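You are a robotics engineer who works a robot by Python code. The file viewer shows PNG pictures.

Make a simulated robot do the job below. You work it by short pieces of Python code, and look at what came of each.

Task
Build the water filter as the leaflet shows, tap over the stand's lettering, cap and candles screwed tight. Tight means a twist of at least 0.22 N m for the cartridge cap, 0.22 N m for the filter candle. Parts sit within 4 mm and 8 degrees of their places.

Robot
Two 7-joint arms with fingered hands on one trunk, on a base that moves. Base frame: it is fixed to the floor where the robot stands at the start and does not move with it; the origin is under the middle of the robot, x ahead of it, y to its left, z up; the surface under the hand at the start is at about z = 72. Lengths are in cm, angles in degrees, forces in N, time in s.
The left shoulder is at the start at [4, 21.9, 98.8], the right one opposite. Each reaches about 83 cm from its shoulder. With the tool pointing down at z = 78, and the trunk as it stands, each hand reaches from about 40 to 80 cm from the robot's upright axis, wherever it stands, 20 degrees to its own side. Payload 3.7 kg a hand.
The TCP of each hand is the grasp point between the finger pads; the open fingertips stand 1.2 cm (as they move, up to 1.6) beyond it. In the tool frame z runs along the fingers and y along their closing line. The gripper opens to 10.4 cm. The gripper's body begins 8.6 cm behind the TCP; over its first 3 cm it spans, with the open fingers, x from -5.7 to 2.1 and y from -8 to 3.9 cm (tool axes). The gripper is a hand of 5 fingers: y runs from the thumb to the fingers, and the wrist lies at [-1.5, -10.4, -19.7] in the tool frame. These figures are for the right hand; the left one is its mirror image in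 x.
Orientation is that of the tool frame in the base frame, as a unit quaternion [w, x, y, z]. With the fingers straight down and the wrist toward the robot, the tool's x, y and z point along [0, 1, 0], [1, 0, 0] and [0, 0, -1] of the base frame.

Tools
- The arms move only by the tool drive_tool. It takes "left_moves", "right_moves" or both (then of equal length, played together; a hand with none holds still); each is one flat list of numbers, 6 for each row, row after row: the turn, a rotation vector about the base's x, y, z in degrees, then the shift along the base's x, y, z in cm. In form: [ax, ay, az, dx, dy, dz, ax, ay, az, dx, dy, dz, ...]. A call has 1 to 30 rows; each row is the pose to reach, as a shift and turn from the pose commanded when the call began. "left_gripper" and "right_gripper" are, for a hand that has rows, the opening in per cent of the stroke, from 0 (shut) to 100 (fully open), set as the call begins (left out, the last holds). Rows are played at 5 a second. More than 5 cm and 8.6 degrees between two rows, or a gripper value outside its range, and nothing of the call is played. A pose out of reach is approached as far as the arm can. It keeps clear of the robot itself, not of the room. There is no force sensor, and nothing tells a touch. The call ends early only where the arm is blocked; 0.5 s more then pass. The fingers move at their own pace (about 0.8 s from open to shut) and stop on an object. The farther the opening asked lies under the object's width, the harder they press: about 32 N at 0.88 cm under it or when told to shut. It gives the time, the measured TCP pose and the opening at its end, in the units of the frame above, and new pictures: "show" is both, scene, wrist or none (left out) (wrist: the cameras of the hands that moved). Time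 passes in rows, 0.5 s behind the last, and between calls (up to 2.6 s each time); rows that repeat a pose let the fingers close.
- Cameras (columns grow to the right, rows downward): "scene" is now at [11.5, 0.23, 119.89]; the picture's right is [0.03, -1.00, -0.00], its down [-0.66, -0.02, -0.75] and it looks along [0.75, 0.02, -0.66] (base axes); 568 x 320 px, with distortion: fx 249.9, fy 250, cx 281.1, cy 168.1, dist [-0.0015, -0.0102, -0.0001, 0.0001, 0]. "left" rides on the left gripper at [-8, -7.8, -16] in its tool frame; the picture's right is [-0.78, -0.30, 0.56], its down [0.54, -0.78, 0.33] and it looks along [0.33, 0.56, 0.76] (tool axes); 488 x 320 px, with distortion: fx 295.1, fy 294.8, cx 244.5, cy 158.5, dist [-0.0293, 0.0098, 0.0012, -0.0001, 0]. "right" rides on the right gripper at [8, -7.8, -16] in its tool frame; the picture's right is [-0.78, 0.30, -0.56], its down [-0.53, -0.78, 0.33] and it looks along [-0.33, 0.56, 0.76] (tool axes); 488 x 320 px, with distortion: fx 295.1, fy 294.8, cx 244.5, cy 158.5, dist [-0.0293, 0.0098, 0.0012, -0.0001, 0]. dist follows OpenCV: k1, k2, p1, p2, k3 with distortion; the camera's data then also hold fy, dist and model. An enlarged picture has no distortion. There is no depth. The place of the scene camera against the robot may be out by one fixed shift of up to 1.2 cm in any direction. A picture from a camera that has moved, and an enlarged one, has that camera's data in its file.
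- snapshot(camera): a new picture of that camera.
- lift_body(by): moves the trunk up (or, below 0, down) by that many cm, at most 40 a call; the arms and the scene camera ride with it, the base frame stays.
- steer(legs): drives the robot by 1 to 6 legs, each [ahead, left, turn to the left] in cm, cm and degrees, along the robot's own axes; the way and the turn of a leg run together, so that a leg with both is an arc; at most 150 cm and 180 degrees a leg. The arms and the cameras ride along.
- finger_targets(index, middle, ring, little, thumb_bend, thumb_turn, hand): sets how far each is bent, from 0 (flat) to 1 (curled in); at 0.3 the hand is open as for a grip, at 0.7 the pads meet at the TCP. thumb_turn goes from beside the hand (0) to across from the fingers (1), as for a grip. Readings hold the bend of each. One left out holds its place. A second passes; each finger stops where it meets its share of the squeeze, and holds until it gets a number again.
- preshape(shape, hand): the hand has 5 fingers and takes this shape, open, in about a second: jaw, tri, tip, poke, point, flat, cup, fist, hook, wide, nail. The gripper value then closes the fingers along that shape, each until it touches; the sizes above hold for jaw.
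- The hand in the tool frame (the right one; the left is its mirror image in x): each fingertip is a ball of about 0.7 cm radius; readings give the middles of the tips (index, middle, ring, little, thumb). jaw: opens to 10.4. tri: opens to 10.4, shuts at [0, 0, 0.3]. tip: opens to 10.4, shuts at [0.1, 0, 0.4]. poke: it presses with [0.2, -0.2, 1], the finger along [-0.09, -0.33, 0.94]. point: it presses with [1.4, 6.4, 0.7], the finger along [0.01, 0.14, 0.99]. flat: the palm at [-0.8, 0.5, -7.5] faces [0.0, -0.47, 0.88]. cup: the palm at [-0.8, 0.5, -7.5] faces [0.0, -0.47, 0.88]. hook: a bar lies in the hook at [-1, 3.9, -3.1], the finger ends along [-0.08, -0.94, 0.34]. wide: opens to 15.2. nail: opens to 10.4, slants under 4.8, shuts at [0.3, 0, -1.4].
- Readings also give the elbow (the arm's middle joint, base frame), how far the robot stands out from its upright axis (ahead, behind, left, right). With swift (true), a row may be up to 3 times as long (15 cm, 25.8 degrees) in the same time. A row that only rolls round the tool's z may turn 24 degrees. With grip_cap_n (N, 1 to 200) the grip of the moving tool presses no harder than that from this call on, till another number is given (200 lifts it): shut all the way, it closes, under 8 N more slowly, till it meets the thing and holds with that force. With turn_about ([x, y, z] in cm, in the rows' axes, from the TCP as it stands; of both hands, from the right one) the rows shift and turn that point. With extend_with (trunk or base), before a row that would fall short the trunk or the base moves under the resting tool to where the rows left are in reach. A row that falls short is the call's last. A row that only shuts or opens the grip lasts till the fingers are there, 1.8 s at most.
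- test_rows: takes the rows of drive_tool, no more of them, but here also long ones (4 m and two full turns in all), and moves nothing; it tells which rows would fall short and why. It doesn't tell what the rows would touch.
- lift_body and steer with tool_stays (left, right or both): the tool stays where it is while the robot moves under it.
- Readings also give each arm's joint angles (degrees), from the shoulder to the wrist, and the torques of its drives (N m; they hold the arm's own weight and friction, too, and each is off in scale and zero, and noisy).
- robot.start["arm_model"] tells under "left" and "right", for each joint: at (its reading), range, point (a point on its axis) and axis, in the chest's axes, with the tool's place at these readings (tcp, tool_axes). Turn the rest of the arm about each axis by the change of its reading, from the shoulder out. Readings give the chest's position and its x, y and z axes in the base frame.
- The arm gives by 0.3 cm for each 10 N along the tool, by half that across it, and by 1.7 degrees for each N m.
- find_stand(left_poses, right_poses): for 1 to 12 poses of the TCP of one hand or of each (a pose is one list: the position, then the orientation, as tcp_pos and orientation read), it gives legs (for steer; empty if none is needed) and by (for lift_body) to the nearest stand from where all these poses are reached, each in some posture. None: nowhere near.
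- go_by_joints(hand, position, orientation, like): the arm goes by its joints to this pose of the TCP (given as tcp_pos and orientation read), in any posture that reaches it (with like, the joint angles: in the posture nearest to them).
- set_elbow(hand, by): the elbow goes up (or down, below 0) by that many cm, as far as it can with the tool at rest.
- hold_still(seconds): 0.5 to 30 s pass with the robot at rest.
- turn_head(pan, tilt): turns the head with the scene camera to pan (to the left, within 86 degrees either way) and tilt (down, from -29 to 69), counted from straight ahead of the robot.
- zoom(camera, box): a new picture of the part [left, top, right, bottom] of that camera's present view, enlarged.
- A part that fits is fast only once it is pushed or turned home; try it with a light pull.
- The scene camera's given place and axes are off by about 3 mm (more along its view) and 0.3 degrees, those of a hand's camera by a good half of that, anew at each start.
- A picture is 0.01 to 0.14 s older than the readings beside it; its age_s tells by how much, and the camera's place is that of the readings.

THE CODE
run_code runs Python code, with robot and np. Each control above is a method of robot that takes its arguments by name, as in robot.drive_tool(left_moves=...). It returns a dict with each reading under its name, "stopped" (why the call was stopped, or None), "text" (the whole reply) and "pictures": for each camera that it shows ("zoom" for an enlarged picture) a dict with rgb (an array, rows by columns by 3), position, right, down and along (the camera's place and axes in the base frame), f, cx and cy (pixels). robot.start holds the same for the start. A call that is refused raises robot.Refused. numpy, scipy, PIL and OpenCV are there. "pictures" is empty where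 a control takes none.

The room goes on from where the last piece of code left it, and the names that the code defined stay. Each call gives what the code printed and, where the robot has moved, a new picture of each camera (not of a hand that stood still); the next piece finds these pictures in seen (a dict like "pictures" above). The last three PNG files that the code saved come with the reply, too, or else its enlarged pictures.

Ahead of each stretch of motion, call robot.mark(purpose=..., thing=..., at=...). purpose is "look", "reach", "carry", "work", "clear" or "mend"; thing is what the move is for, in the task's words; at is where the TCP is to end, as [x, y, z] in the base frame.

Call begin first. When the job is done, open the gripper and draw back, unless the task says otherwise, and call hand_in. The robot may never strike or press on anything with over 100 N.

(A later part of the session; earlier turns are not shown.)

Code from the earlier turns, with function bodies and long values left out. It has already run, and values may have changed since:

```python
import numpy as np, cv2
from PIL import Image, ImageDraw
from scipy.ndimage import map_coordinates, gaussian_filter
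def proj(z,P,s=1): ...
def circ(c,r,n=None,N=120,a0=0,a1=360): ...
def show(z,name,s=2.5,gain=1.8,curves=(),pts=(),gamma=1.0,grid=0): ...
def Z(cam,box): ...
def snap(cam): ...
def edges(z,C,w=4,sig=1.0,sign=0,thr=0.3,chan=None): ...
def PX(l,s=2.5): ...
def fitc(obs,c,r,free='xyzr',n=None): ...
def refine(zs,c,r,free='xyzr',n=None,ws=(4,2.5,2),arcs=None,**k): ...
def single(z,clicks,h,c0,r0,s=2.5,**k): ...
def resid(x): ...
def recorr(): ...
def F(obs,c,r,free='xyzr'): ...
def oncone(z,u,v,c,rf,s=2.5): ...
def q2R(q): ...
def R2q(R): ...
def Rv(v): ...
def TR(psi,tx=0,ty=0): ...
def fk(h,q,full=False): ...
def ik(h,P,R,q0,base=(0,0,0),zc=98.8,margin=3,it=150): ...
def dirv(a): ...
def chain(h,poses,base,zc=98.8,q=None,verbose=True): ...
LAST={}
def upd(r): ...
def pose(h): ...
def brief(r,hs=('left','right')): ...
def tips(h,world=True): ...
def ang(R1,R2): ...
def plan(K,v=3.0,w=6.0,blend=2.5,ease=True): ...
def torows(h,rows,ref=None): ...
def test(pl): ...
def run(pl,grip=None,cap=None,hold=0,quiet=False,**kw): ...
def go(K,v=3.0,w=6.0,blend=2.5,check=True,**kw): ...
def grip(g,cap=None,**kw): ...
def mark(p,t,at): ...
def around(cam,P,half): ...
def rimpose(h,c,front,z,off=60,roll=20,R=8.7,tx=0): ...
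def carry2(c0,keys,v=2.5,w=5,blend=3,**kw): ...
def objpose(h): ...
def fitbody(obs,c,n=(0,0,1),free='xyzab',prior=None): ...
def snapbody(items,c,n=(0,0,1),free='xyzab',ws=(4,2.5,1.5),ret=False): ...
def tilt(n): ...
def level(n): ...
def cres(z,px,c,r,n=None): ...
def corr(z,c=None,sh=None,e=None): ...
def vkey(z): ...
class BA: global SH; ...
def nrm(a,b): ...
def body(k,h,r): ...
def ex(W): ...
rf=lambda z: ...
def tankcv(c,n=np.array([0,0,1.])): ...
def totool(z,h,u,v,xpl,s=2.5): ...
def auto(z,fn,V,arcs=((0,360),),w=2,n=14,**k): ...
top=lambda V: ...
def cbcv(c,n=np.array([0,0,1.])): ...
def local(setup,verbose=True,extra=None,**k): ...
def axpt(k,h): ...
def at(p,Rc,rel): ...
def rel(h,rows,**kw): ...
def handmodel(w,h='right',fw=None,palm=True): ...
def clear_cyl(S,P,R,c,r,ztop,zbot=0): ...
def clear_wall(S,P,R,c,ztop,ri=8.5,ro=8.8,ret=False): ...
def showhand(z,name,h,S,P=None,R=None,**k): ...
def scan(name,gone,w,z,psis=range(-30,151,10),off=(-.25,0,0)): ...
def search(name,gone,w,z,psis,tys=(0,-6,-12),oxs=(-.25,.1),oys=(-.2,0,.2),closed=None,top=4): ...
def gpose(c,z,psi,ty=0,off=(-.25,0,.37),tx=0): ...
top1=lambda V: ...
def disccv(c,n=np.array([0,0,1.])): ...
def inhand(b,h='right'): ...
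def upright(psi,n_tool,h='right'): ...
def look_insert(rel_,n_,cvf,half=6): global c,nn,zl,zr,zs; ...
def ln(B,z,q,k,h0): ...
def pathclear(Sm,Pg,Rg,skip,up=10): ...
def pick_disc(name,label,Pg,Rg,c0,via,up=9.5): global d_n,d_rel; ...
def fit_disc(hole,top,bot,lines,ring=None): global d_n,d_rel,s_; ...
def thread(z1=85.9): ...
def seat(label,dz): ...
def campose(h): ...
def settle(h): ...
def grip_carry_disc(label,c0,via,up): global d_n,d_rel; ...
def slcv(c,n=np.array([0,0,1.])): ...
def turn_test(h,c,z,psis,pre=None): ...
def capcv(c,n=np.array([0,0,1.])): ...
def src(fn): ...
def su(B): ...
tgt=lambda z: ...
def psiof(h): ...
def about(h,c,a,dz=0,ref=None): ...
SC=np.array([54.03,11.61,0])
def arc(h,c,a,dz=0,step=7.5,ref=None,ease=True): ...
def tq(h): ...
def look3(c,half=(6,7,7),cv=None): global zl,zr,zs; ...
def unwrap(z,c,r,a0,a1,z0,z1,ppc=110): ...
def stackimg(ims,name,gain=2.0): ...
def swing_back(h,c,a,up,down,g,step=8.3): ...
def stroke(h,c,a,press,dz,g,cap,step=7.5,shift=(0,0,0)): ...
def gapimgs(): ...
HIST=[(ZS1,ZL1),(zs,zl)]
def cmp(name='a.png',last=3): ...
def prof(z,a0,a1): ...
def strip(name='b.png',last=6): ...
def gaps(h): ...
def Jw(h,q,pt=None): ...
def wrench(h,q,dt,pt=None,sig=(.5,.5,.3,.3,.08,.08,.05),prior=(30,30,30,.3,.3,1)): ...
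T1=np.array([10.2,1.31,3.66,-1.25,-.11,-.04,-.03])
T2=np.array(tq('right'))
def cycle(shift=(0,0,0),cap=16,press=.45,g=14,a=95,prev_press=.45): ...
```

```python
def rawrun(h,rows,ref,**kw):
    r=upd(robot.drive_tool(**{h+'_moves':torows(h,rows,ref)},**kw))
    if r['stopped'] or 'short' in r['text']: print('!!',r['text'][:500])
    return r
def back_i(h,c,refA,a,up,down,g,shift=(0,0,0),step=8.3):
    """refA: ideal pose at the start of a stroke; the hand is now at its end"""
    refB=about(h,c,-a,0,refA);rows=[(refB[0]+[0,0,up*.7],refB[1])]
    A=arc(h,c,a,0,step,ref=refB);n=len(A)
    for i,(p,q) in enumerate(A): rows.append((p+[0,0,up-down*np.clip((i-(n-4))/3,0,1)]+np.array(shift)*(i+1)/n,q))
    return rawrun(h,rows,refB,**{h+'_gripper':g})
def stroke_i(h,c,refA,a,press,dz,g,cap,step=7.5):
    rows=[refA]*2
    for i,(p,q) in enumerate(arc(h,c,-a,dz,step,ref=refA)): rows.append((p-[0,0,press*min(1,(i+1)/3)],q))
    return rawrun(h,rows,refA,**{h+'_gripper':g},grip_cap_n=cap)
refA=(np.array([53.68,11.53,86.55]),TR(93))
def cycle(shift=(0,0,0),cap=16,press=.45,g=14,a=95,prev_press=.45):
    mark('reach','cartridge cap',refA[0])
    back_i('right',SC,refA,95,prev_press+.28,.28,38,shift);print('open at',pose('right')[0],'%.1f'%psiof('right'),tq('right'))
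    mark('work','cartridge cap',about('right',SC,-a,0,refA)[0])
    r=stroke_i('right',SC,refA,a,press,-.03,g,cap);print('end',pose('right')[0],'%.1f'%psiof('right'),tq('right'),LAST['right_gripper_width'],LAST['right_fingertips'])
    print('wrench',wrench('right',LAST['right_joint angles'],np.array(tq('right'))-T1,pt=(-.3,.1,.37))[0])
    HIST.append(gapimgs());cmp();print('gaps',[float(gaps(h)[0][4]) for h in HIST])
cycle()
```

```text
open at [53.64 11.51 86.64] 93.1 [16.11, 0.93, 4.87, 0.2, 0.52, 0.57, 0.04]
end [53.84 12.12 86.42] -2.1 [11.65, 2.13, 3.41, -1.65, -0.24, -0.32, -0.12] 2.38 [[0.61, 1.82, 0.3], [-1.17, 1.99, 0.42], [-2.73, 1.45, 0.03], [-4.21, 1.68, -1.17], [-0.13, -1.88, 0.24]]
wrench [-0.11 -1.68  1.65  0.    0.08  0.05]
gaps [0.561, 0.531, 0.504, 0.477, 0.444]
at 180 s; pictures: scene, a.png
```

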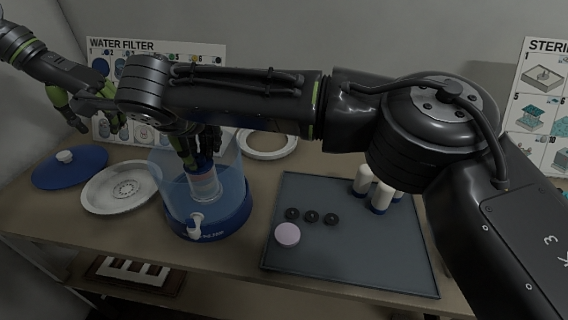

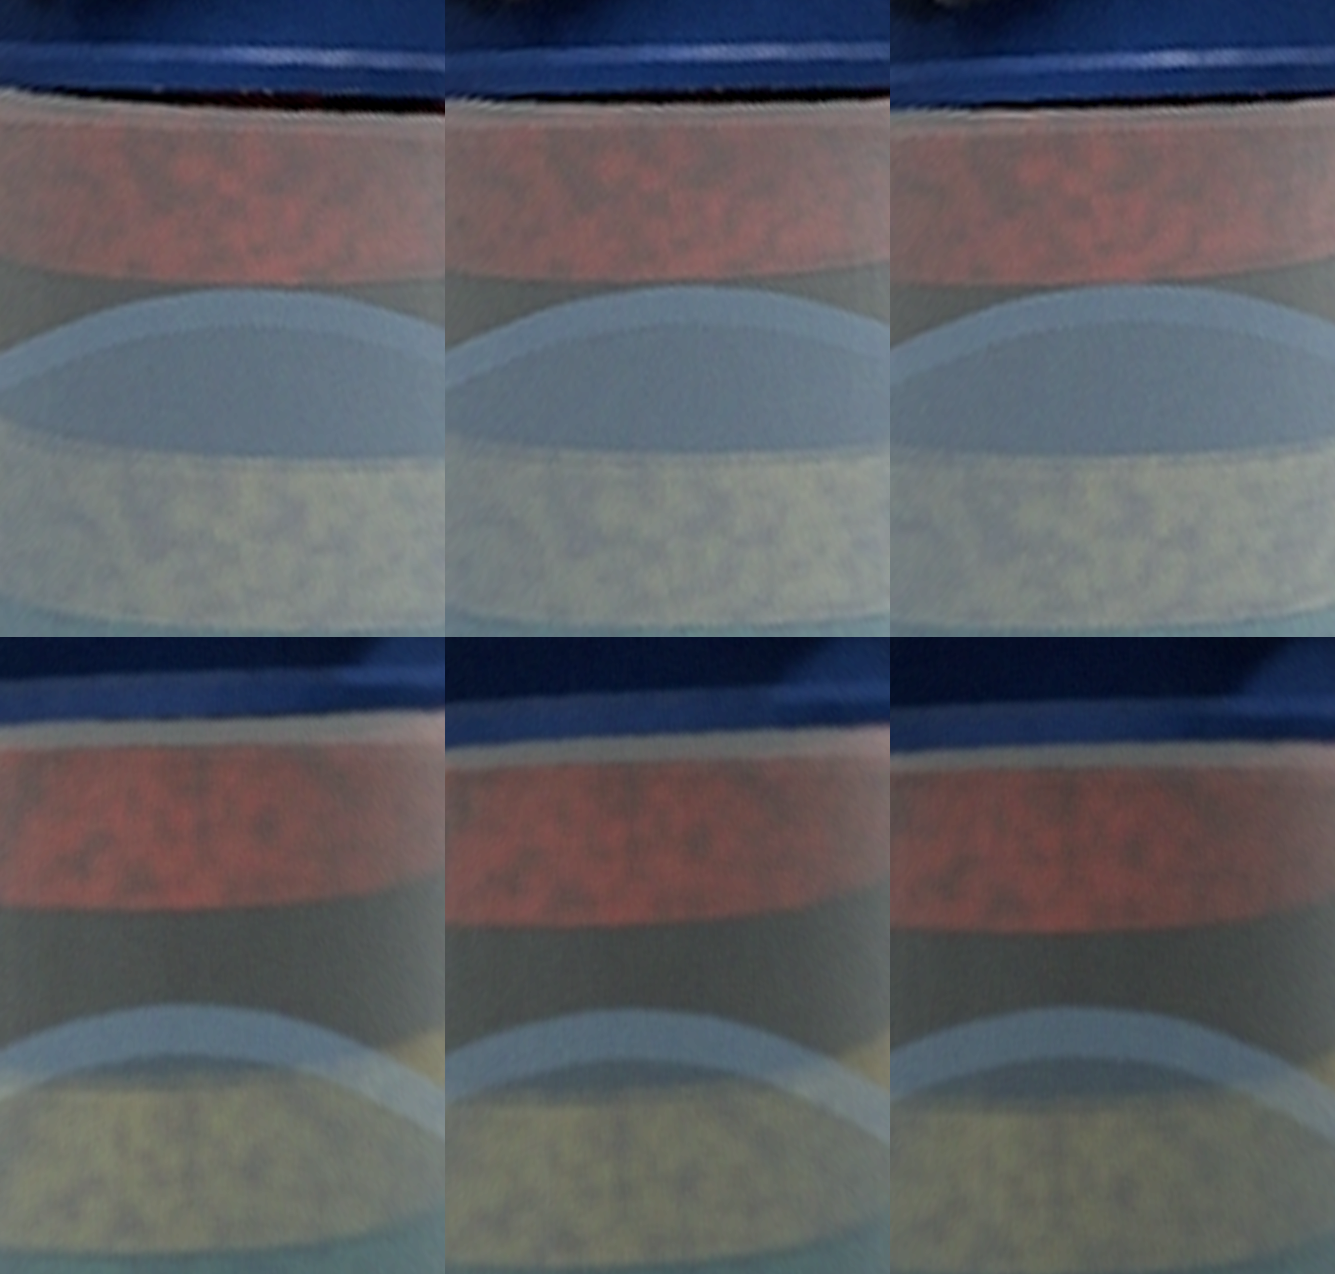

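```python
def band(z,a0,a1,z0=83.45,z1=84.35):
    U=unwrap(z,SC,2.55,a0,a1,z0,z1,ppc=60).astype(np.float32);g=U[...,0]/(U[...,1]+U[...,2]+5)
    return cv2.GaussianBlur(g,(0,0),1.5)-cv2.GaussianBlur(g,(0,0),12)
def spin(h0,h1):
    out=[]
    for k,a in((0,195),(1,105)):
        A=band(h0[k],a-22,a+22,83.55,84.25);Bq=band(h1[k],a-60,a+60,83.35,84.45)
        m=cv2.matchTemplate(Bq,A,cv2.TM_CCOEFF_NORMED);i=np.unravel_index(m.argmax(),m.shape)
        out.append((round(float((i[1]-(Bq.shape[1]-A.shape[1])/2)*120/Bq.shape[1]),1),round(float(m.max()),2)))
    return out
print([spin(HIST[0],h) for h in HIST])
def auto(nmax,**k):
    for i in range(nmax):
        cycle(**k);s=spin(HIST[-2],HIST[-1]);dg=gaps(HIST[-2])[0][4]-gaps(HIST[-1])[0][4];print('spin',s,'sank %.3f'%dg)
        w=wrench('right',LAST['right_joint angles'],np.array(tq('right'))-T1,pt=(-.3,.1,.37))[0]
        if abs(s[0][0])>5 or s[0][1]<.6 or dg<.018 or w[5]<-.12: break
auto(3)
```

```text
[[(-0.2, 0.97), (-0.2, 0.8)], [(-1.3, 0.92), (-0.6, 0.77)], [(-0.2, 0.92), (-2.4, 0.92)], [(-5.1, 0.93), (-5.4, 0.76)], [(-9.9, 0.91), (-7.3, 0.65)]]
open at [53.81 11.58 86.61] 93.0 [15.93, 0.61, 5.08, 0.21, 0.54, 0.46, -0.02]
end [54.08 12.   86.44] -1.9 [11.16, 2.05, 2.95, -1.52, -0.31, 0.08, -0.01] 2.54 [[0.55, 1.89, 0.38], [-1.08, 2.01, 0.37], [-2.63, 1.63, 0.09], [-4.21, 1.82, -1.3], [0.0, -1.96, 0.19]]
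wrench [ 1.47 -0.33 -0.6   0.11 -0.03  0.06]
gaps [0.561, 0.531, 0.504, 0.477, 0.444, 0.424]
spin [(-3.2, 0.9), (-3.2, 0.65)] sank 0.020
open at [53.47 11.58 86.43] 93.1 [16.3, 0.15, 5.04, 0.02, 0.58, 0.44, 0.0]
end [54.03 12.08 86.49] -2.1 [11.36, 2.1, 3.45, -1.21, -0.27, -0.07, -0.02] 2.31 [[0.54, 1.8, 0.39], [-1.08, 2.01, 0.38], [-2.71, 1.3, 0.0], [-4.22, 1.54, -1.31], [0.04, -1.91, 0.16]]
wrench [-0.17 -1.02  0.88  0.12 -0.1   0.05]
gaps [0.561, 0.531, 0.504, 0.477, 0.444, 0.424, 0.394]
spin [(-1.3, 0.88), (-3.2, 0.71)] sank 0.030
open at [53.8  11.55 86.44] 92.9 [16.43, 0.29, 5.11, 0.24, 0.58, 0.48, 0.01]
end [54.04 12.08 86.51] -1.8 [10.96, 1.86, 3.06, -1.11, -0.27, -0.12, -0.03] 2.48 [[0.68, 1.79, 0.43], [-1.09, 2.01, 0.38], [-2.71, 1.28, 0.02], [-4.26, 1.6, -1.19], [0.01, -1.97, 0.15]]
wrench [ 0.01 -0.82 -0.35  0.05 -0.18  0.01]
gaps [0.561, 0.531, 0.504, 0.477, 0.444, 0.424, 0.394, 0.571]
spin [(-0.6, 0.85), (-1.3, 0.68)] sank -0.177
at 203 s; pictures: scene, a.png
```

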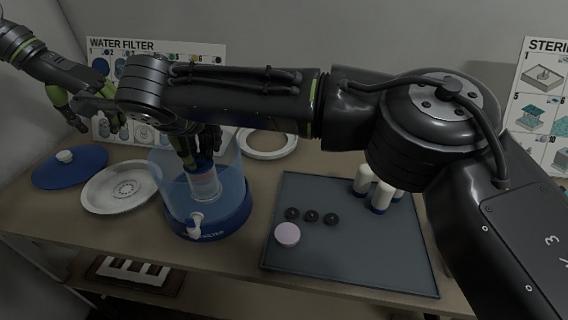

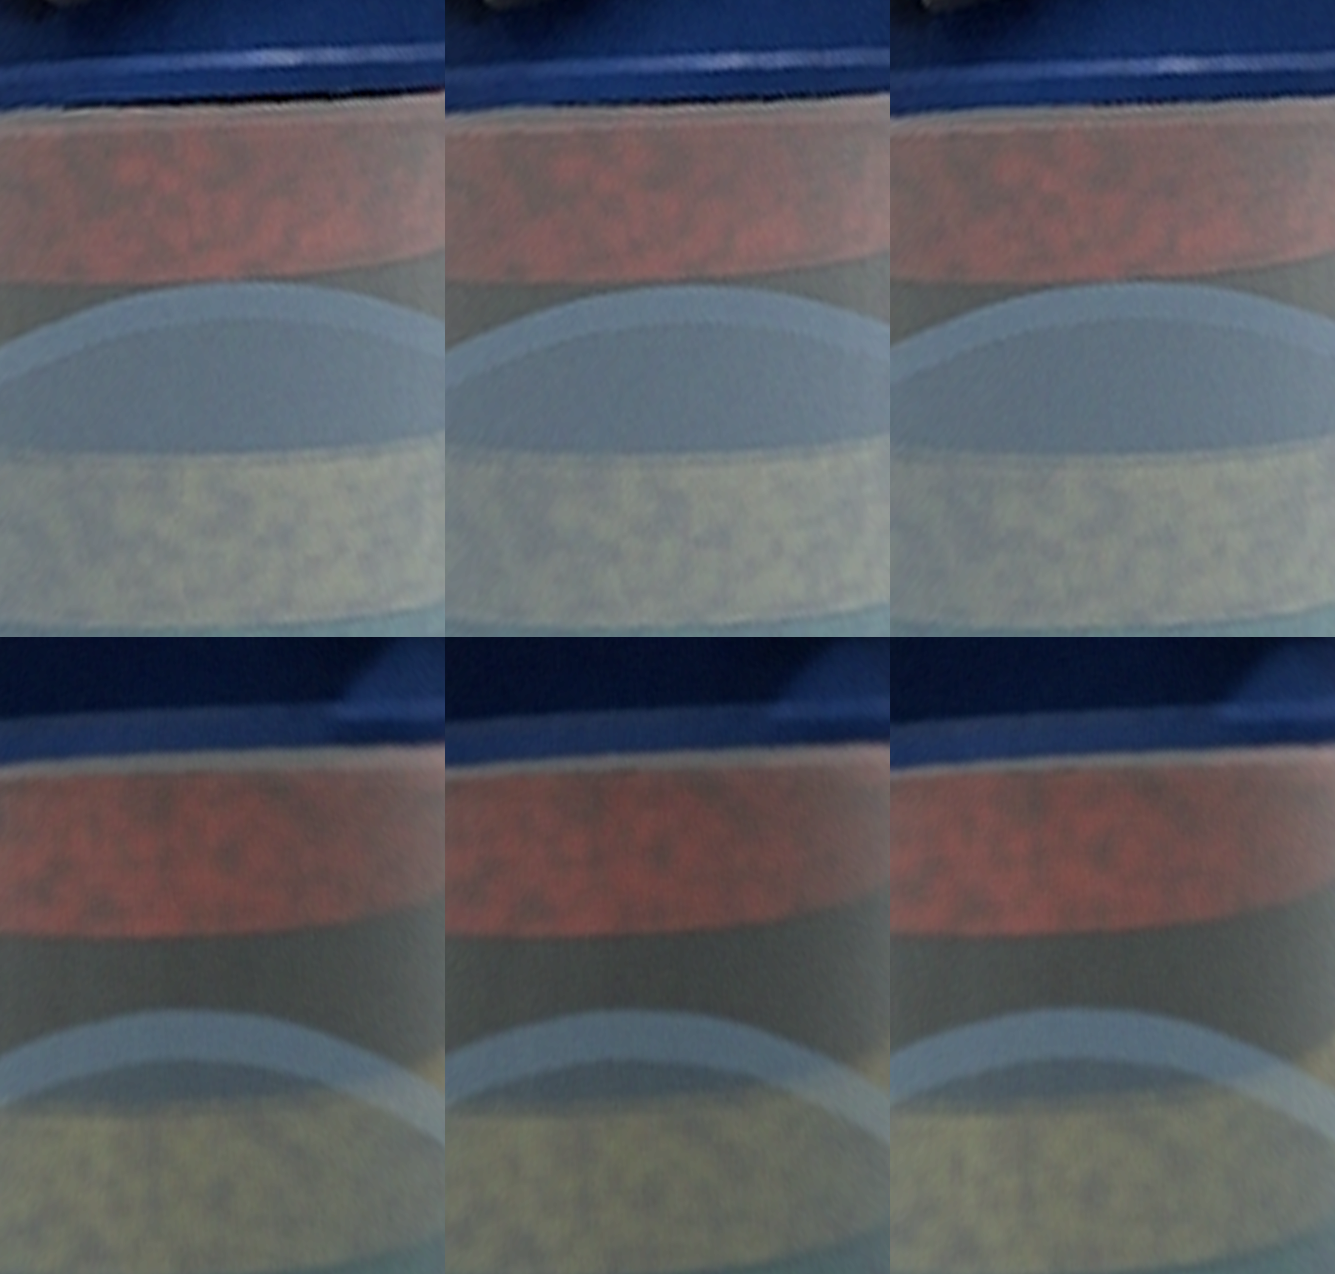

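```python
def gap2(h):
    p=prof(h[0],186,204);g=gaussian_filter(p,(3,0));zz=np.linspace(85.8,83.8,len(p));dg=np.gradient(g[:,1]);dr=np.gradient(g[:,0]-g[:,1])
    m=(zz>84.98)&(zz<85.45);t=np.where(m)[0][np.argmin(dg[m])]
    m=(zz<84.85)&(zz>84.5);l=np.where(m)[0][np.argmin(dg[m])]
    return round(float(zz[t]-zz[l]),3)
print([gap2(h) for h in HIST]);strip(last=6)
look3(np.array([54.03,11.6,84.]),half=(7,7,7))
strip('a.png',last=6)
```

```text
[0.564, 0.267, 0.244, 0.467, 0.441, 0.421, 0.391, 0.481]
at 203 s; pictures: b.png, c.png, a.png
```

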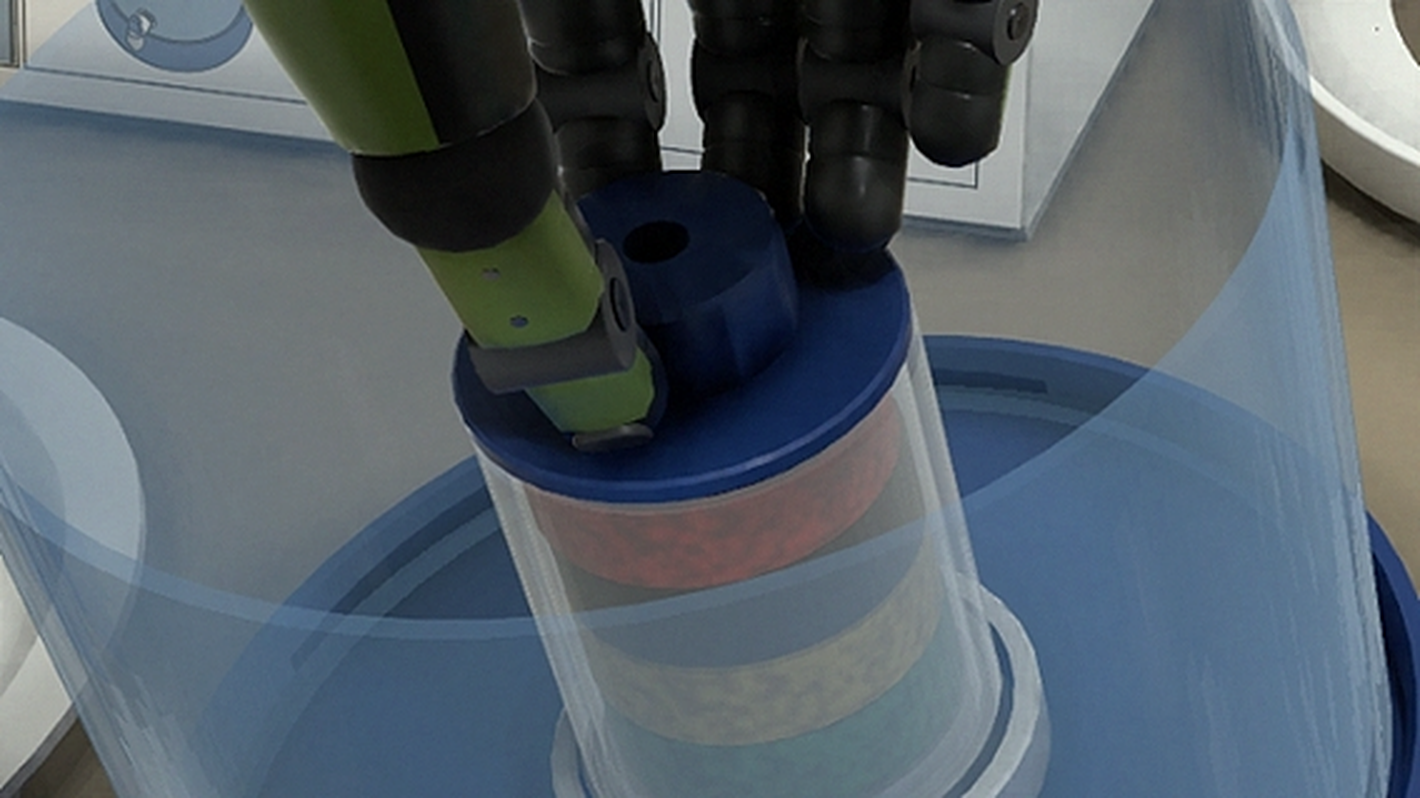

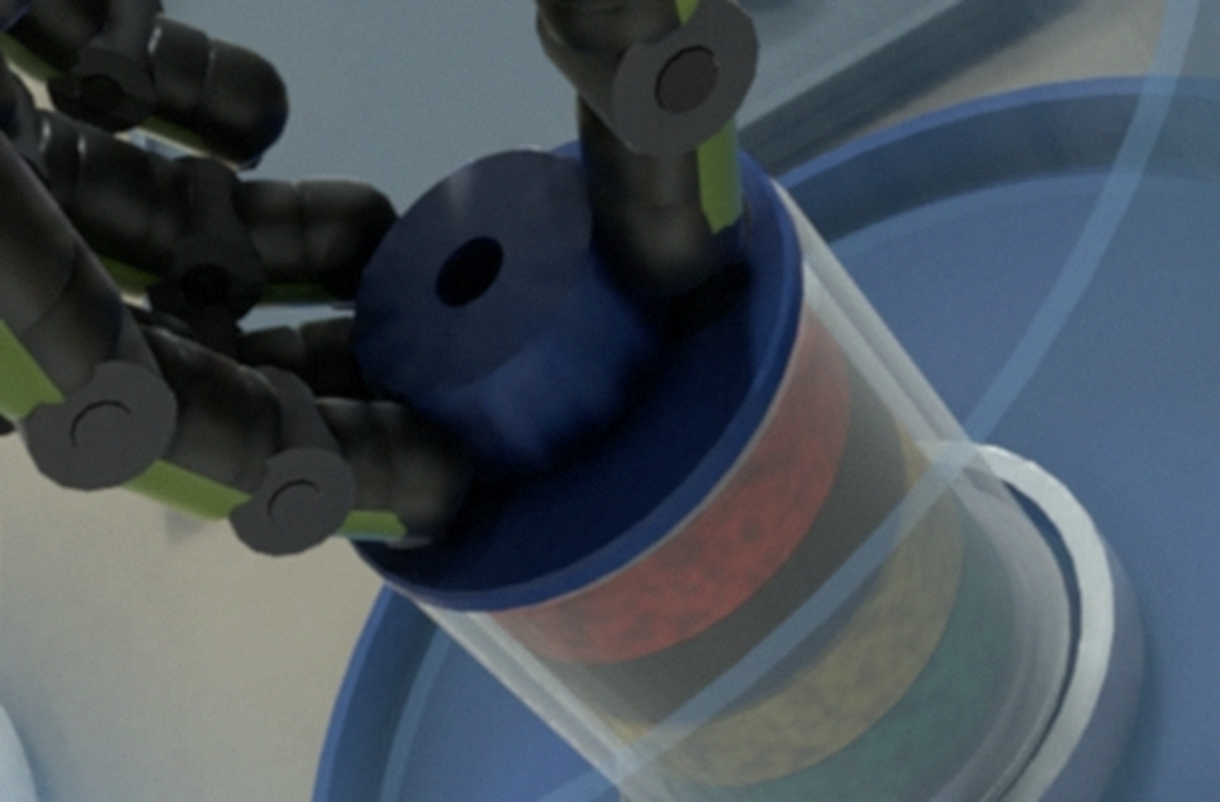

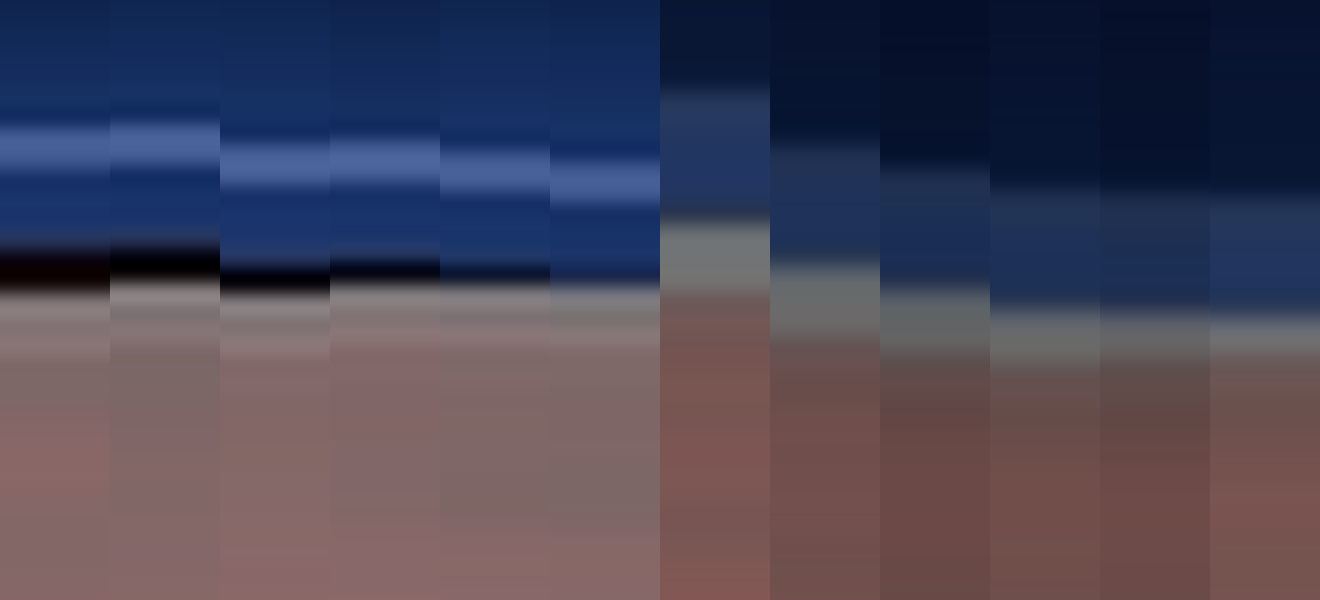

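```python
def gap3(h):
    p=prof(h[0],186,204);g=gaussian_filter(p,(4,0));zz=np.linspace(85.8,83.8,len(p));dg=np.gradient(g[:,1])
    g2=gaussian_filter(p[:,1],12);m=(zz>84.98)&(zz<85.5);t=np.where(m)[0][np.argmax(g2[m])]
    m=(zz<84.68)&(zz>84.52);l=np.where(m)[0][np.argmin(dg[m])]
    return round(float(zz[t]-zz[l]),3)
print([gap3(h) for h in HIST])
def auto(nmax,**k):
    for i in range(nmax):
        cycle(**k);s=spin(HIST[-2],HIST[-1]);dg=gap3(HIST[-2])-gap3(HIST[-1]);print('spin',s,'sank %.3f'%dg)
        w=wrench('right',LAST['right_joint angles'],np.array(tq('right'))-T1,pt=(-.3,.1,.37))[0]
        if abs(s[0][0])>5 or s[0][1]<.6 or dg<.018 or w[5]<-.06: break
    strip('b.png')
auto(2)
```

```text
[0.755, 0.721, 0.698, 0.664, 0.634, 0.611, 0.581, 0.551]
open at [53.71 11.68 86.52] 93.1 [15.97, 1.24, 4.73, 0.34, 0.52, 0.6, 0.03]
end [54.06 12.05 86.41] -2.3 [10.67, 1.91, 3.21, -0.44, 0.21, -0.27, -0.09] 2.14 [[0.66, 1.79, 0.34], [-1.16, 1.88, 0.44], [-2.64, 1.15, -0.1], [-4.15, 1.4, -1.12], [0.1, -1.97, 0.36]]
wrench [-2.37 -2.09 -0.26  0.23 -0.13  0.14]
gaps [0.561, 0.531, 0.504, 0.477, 0.444, 0.424, 0.394, 0.571, 0.658]
spin [(0.2, 0.79), (-0.9, 0.67)] sank 0.033
open at [53.63 11.54 86.43] 93.2 [16.2, 0.07, 4.83, 0.45, 0.59, 0.57, 0.04]
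end [54.08 12.   86.31] -1.9 [10.36, 1.05, 3.3, -0.54, 0.1, -0.2, -0.06] 2.11 [[0.68, 1.63, 0.36], [-1.12, 1.93, 0.44], [-2.7, 1.03, 0.07], [-4.26, 1.39, -1.21], [-0.03, -2.01, 0.37]]
wrench [-1.88 -0.62 -0.61  0.01 -0.19  0.  ]
gaps [0.561, 0.531, 0.504, 0.477, 0.444, 0.424, 0.394, 0.571, 0.658, 0.624]
spin [(-0.6, 0.63), (-4.3, 0.37)] sank 0.037
at 219 s; pictures: scene, right, a.png, b.png
```

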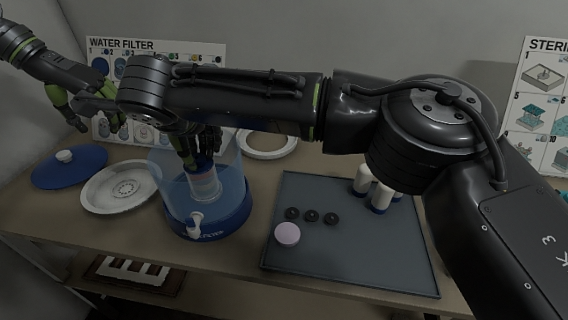

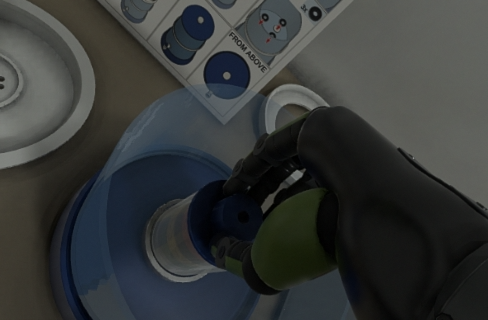

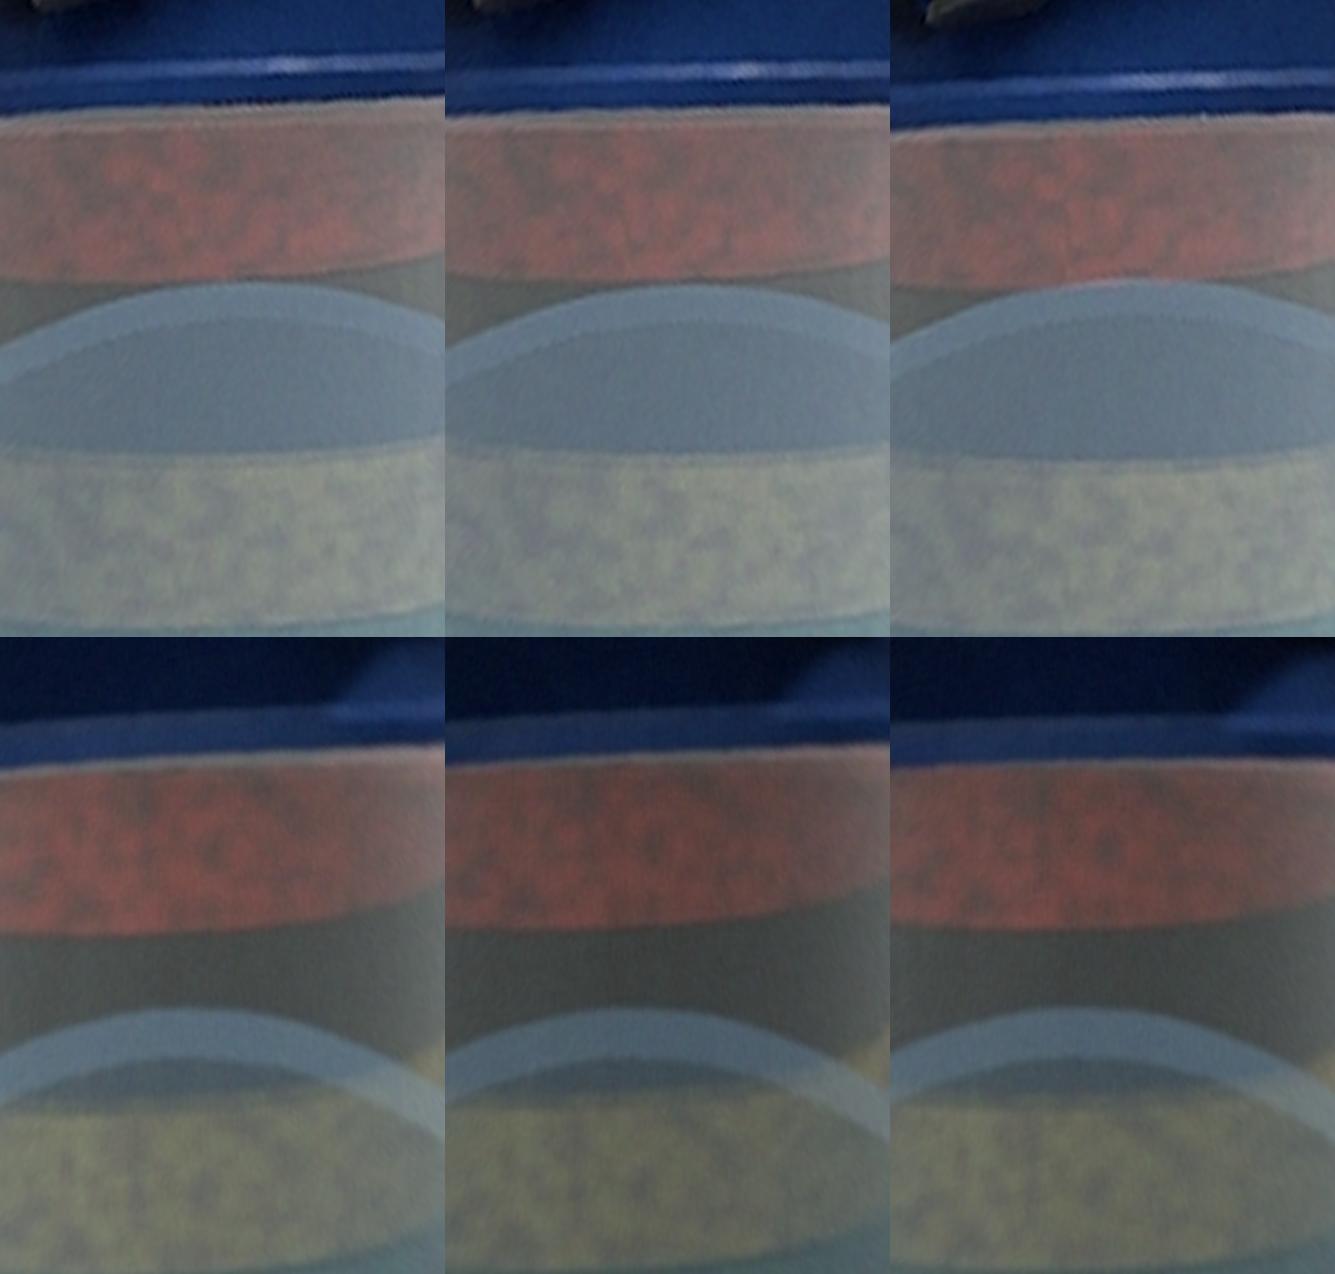

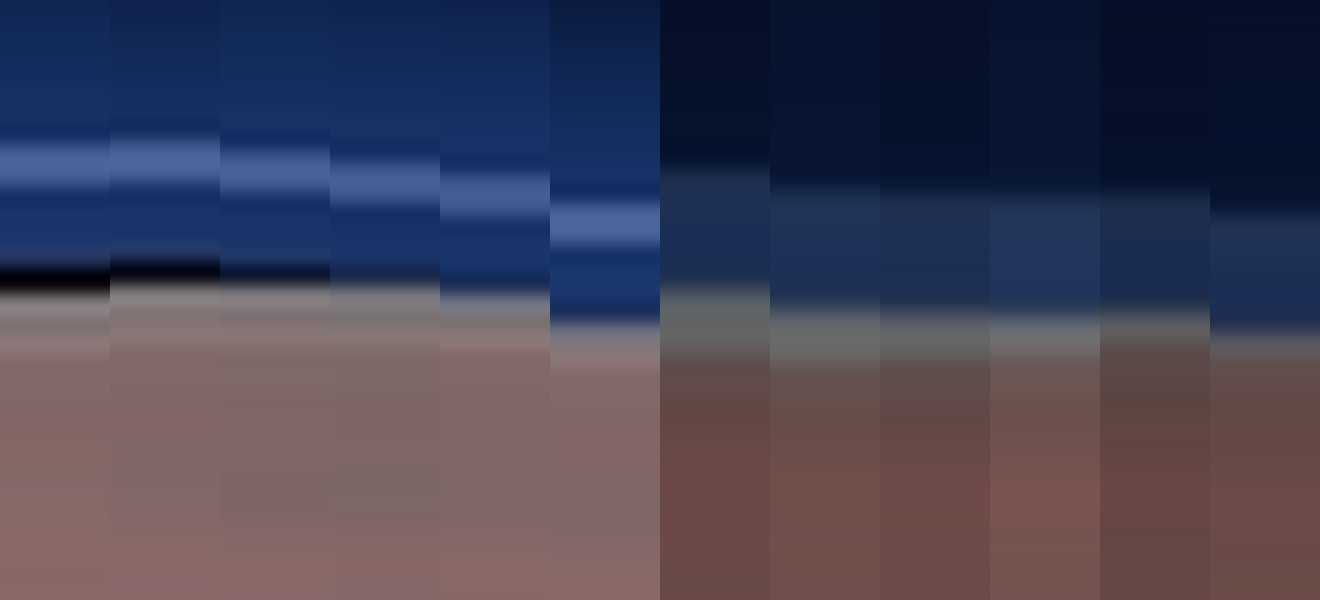

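```python
def gap3(h):
    p=prof(h[0],186,204);g=gaussian_filter(p,(4,0));zz=np.linspace(85.8,83.8,len(p))
    g2=gaussian_filter(p[:,1],12);m=(zz>84.85)&(zz<85.5);t=np.where(m)[0][np.argmax((g2*(p[:,2]>p[:,0]*1.5))[m])]
    U=unwrap(h[0],SC,2.9,170,182,82.5,83.8,ppc=300).astype(float).mean(1);z2=np.linspace(83.8,82.5,len(U));d=np.gradient(gaussian_filter(U[:,0]-U[:,1],4))
    m=(z2>83.0)&(z2<83.6);l=np.where(m)[0][np.argmin(d[m])]
    dg=np.gradient(g[:,1]);m=(zz<84.68)&(zz>84.5);l2=np.where(m)[0][np.argmin(dg[m])]
    return round(float(zz[t]-zz[l2]),3)
print([gap3(h) for h in HIST])
auto(2,press=.6)
```

```text
[0.755, 0.721, 0.698, 0.664, 0.634, 0.611, 0.581, 0.551, 0.518, 0.481]
open at [53.63 11.59 86.32] 92.6 [16.52, 0.59, 4.99, 0.68, 0.53, 0.54, 0.03]
end [54.05 12.1  86.35] -1.9 [9.99, 1.91, 2.88, -0.46, 0.15, -0.16, -0.09] 2.25 [[0.64, 1.83, 0.48], [-1.12, 1.96, 0.42], [-2.74, 1.32, -0.02], [-4.22, 1.41, -1.23], [0.02, -2.07, 0.21]]
wrench [-1.37 -1.66 -1.8   0.24 -0.17  0.17]
gaps [0.561, 0.531, 0.504, 0.477, 0.444, 0.424, 0.394, 0.571, 0.658, 0.624, 0.574]
spin [(-0.9, 0.49), (-2.8, 0.57)] sank 0.047
at 227 s; pictures: scene, a.png, b.png
```

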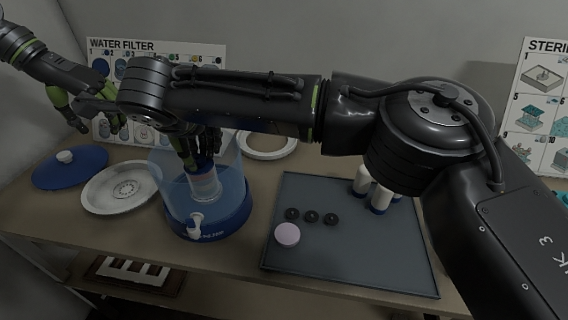

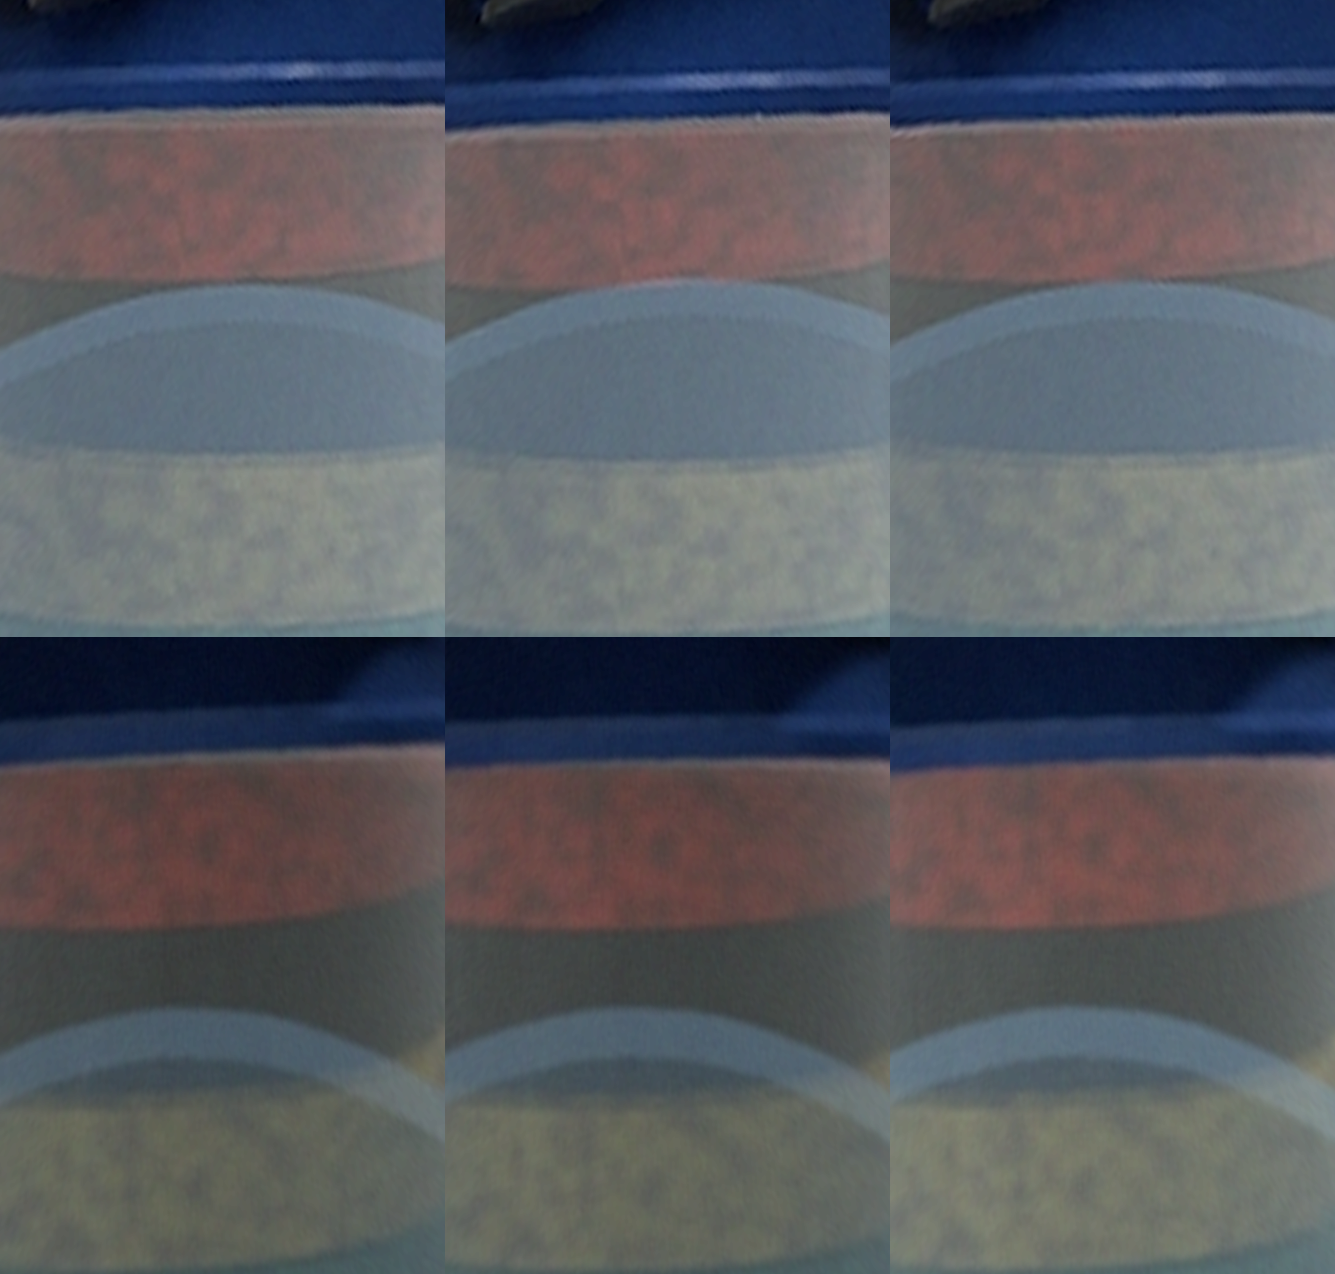

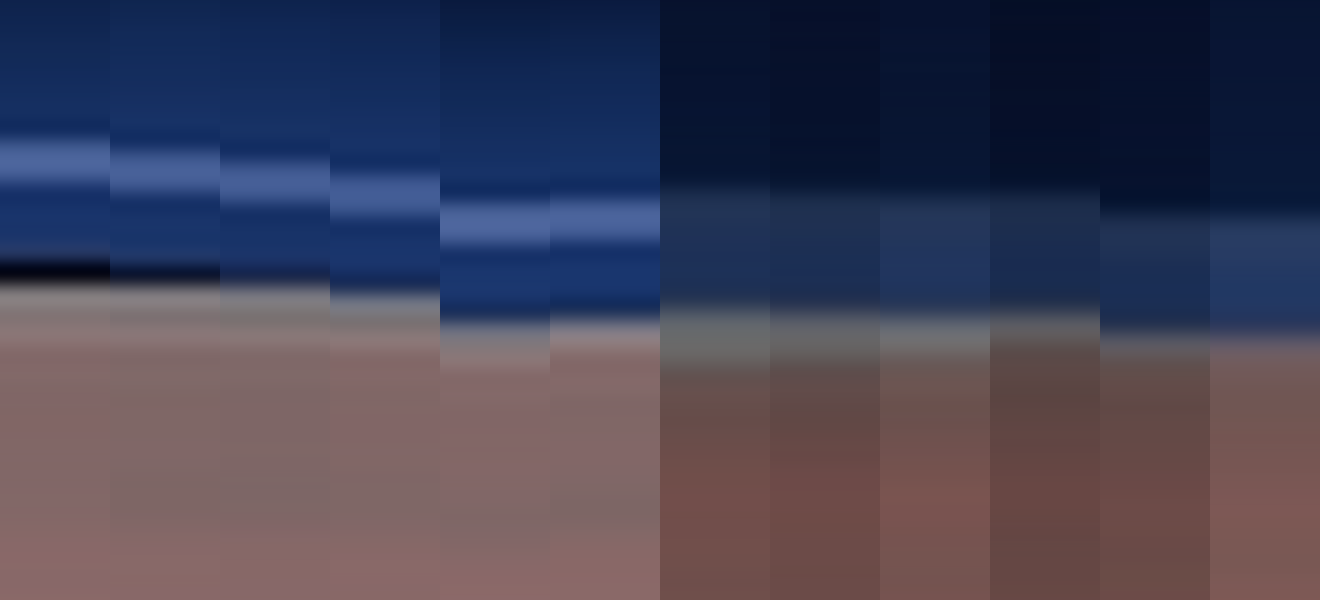

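```python
def band(z,a0,a1,z0,z1):
    U=unwrap(z,SC,2.55,a0,a1,z0,z1,ppc=60).astype(np.float32);g=(U[...,0]+U[...,1])/(2*U[...,2]+5)
    return cv2.GaussianBlur(g,(0,0),1.5)-cv2.GaussianBlur(g,(0,0),12)
def spin(h0,h1,span=60):
    out=[]
    for k,a in((0,195),(1,105)):
        A=band(h0[k],a-22,a+22,80.45,81.2);Bq=band(h1[k],a-span,a+span,80.25,81.4)
        m=cv2.matchTemplate(Bq,A,cv2.TM_CCOEFF_NORMED);i=np.unravel_index(m.argmax(),m.shape)
        out.append((round(float((i[1]-(Bq.shape[1]-A.shape[1])/2)*2*span/Bq.shape[1]),1),round(float(m.max()),2)))
    return out
print([spin(a,b_) for a,b_ in zip(HIST[:-1],HIST[1:])])
auto(1,press=.6,prev_press=.6)
```

```text
[[(-0.9, 0.62), (-0.6, 0.82)], [(0.6, 0.71), (-2.1, 0.89)], [(-4.7, 0.7), (-2.8, 0.74)], [(-4.7, 0.72), (-2.4, 0.69)], [(-2.8, 0.7), (-3.2, 0.82)], [(-1.7, 0.76), (-3.2, 0.86)], [(-0.2, 0.69), (-0.9, 0.85)], [(0.2, 0.66), (-1.7, 0.85)], [(-0.6, 0.64), (1.3, 0.72)], [(-0.6, 0.77), (-3.6, 0.79)]]
open at [53.6  11.6  86.32] 93.0 [15.62, 0.69, 5.06, 0.3, 0.63, 0.48, -0.05]
end [54.   12.08 86.36] -2.0 [9.63, 1.47, 2.65, -1.35, 0.04, -0.33, -0.13] 2.24 [[0.73, 1.77, 0.32], [-1.14, 2.17, 0.44], [-2.79, 1.26, 0.02], [-4.23, 1.55, -1.17], [-0.04, -1.86, 0.27]]
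wrench [ 0.36 -0.97 -2.22 -0.04  0.05  0.03]
gaps [0.561, 0.531, 0.504, 0.477, 0.444, 0.424, 0.394, 0.571, 0.658, 0.624, 0.574, 0.554]
spin [(-1.3, 0.72), (-1.7, 0.73)] sank 0.020
at 234 s; pictures: scene, a.png, b.png
```

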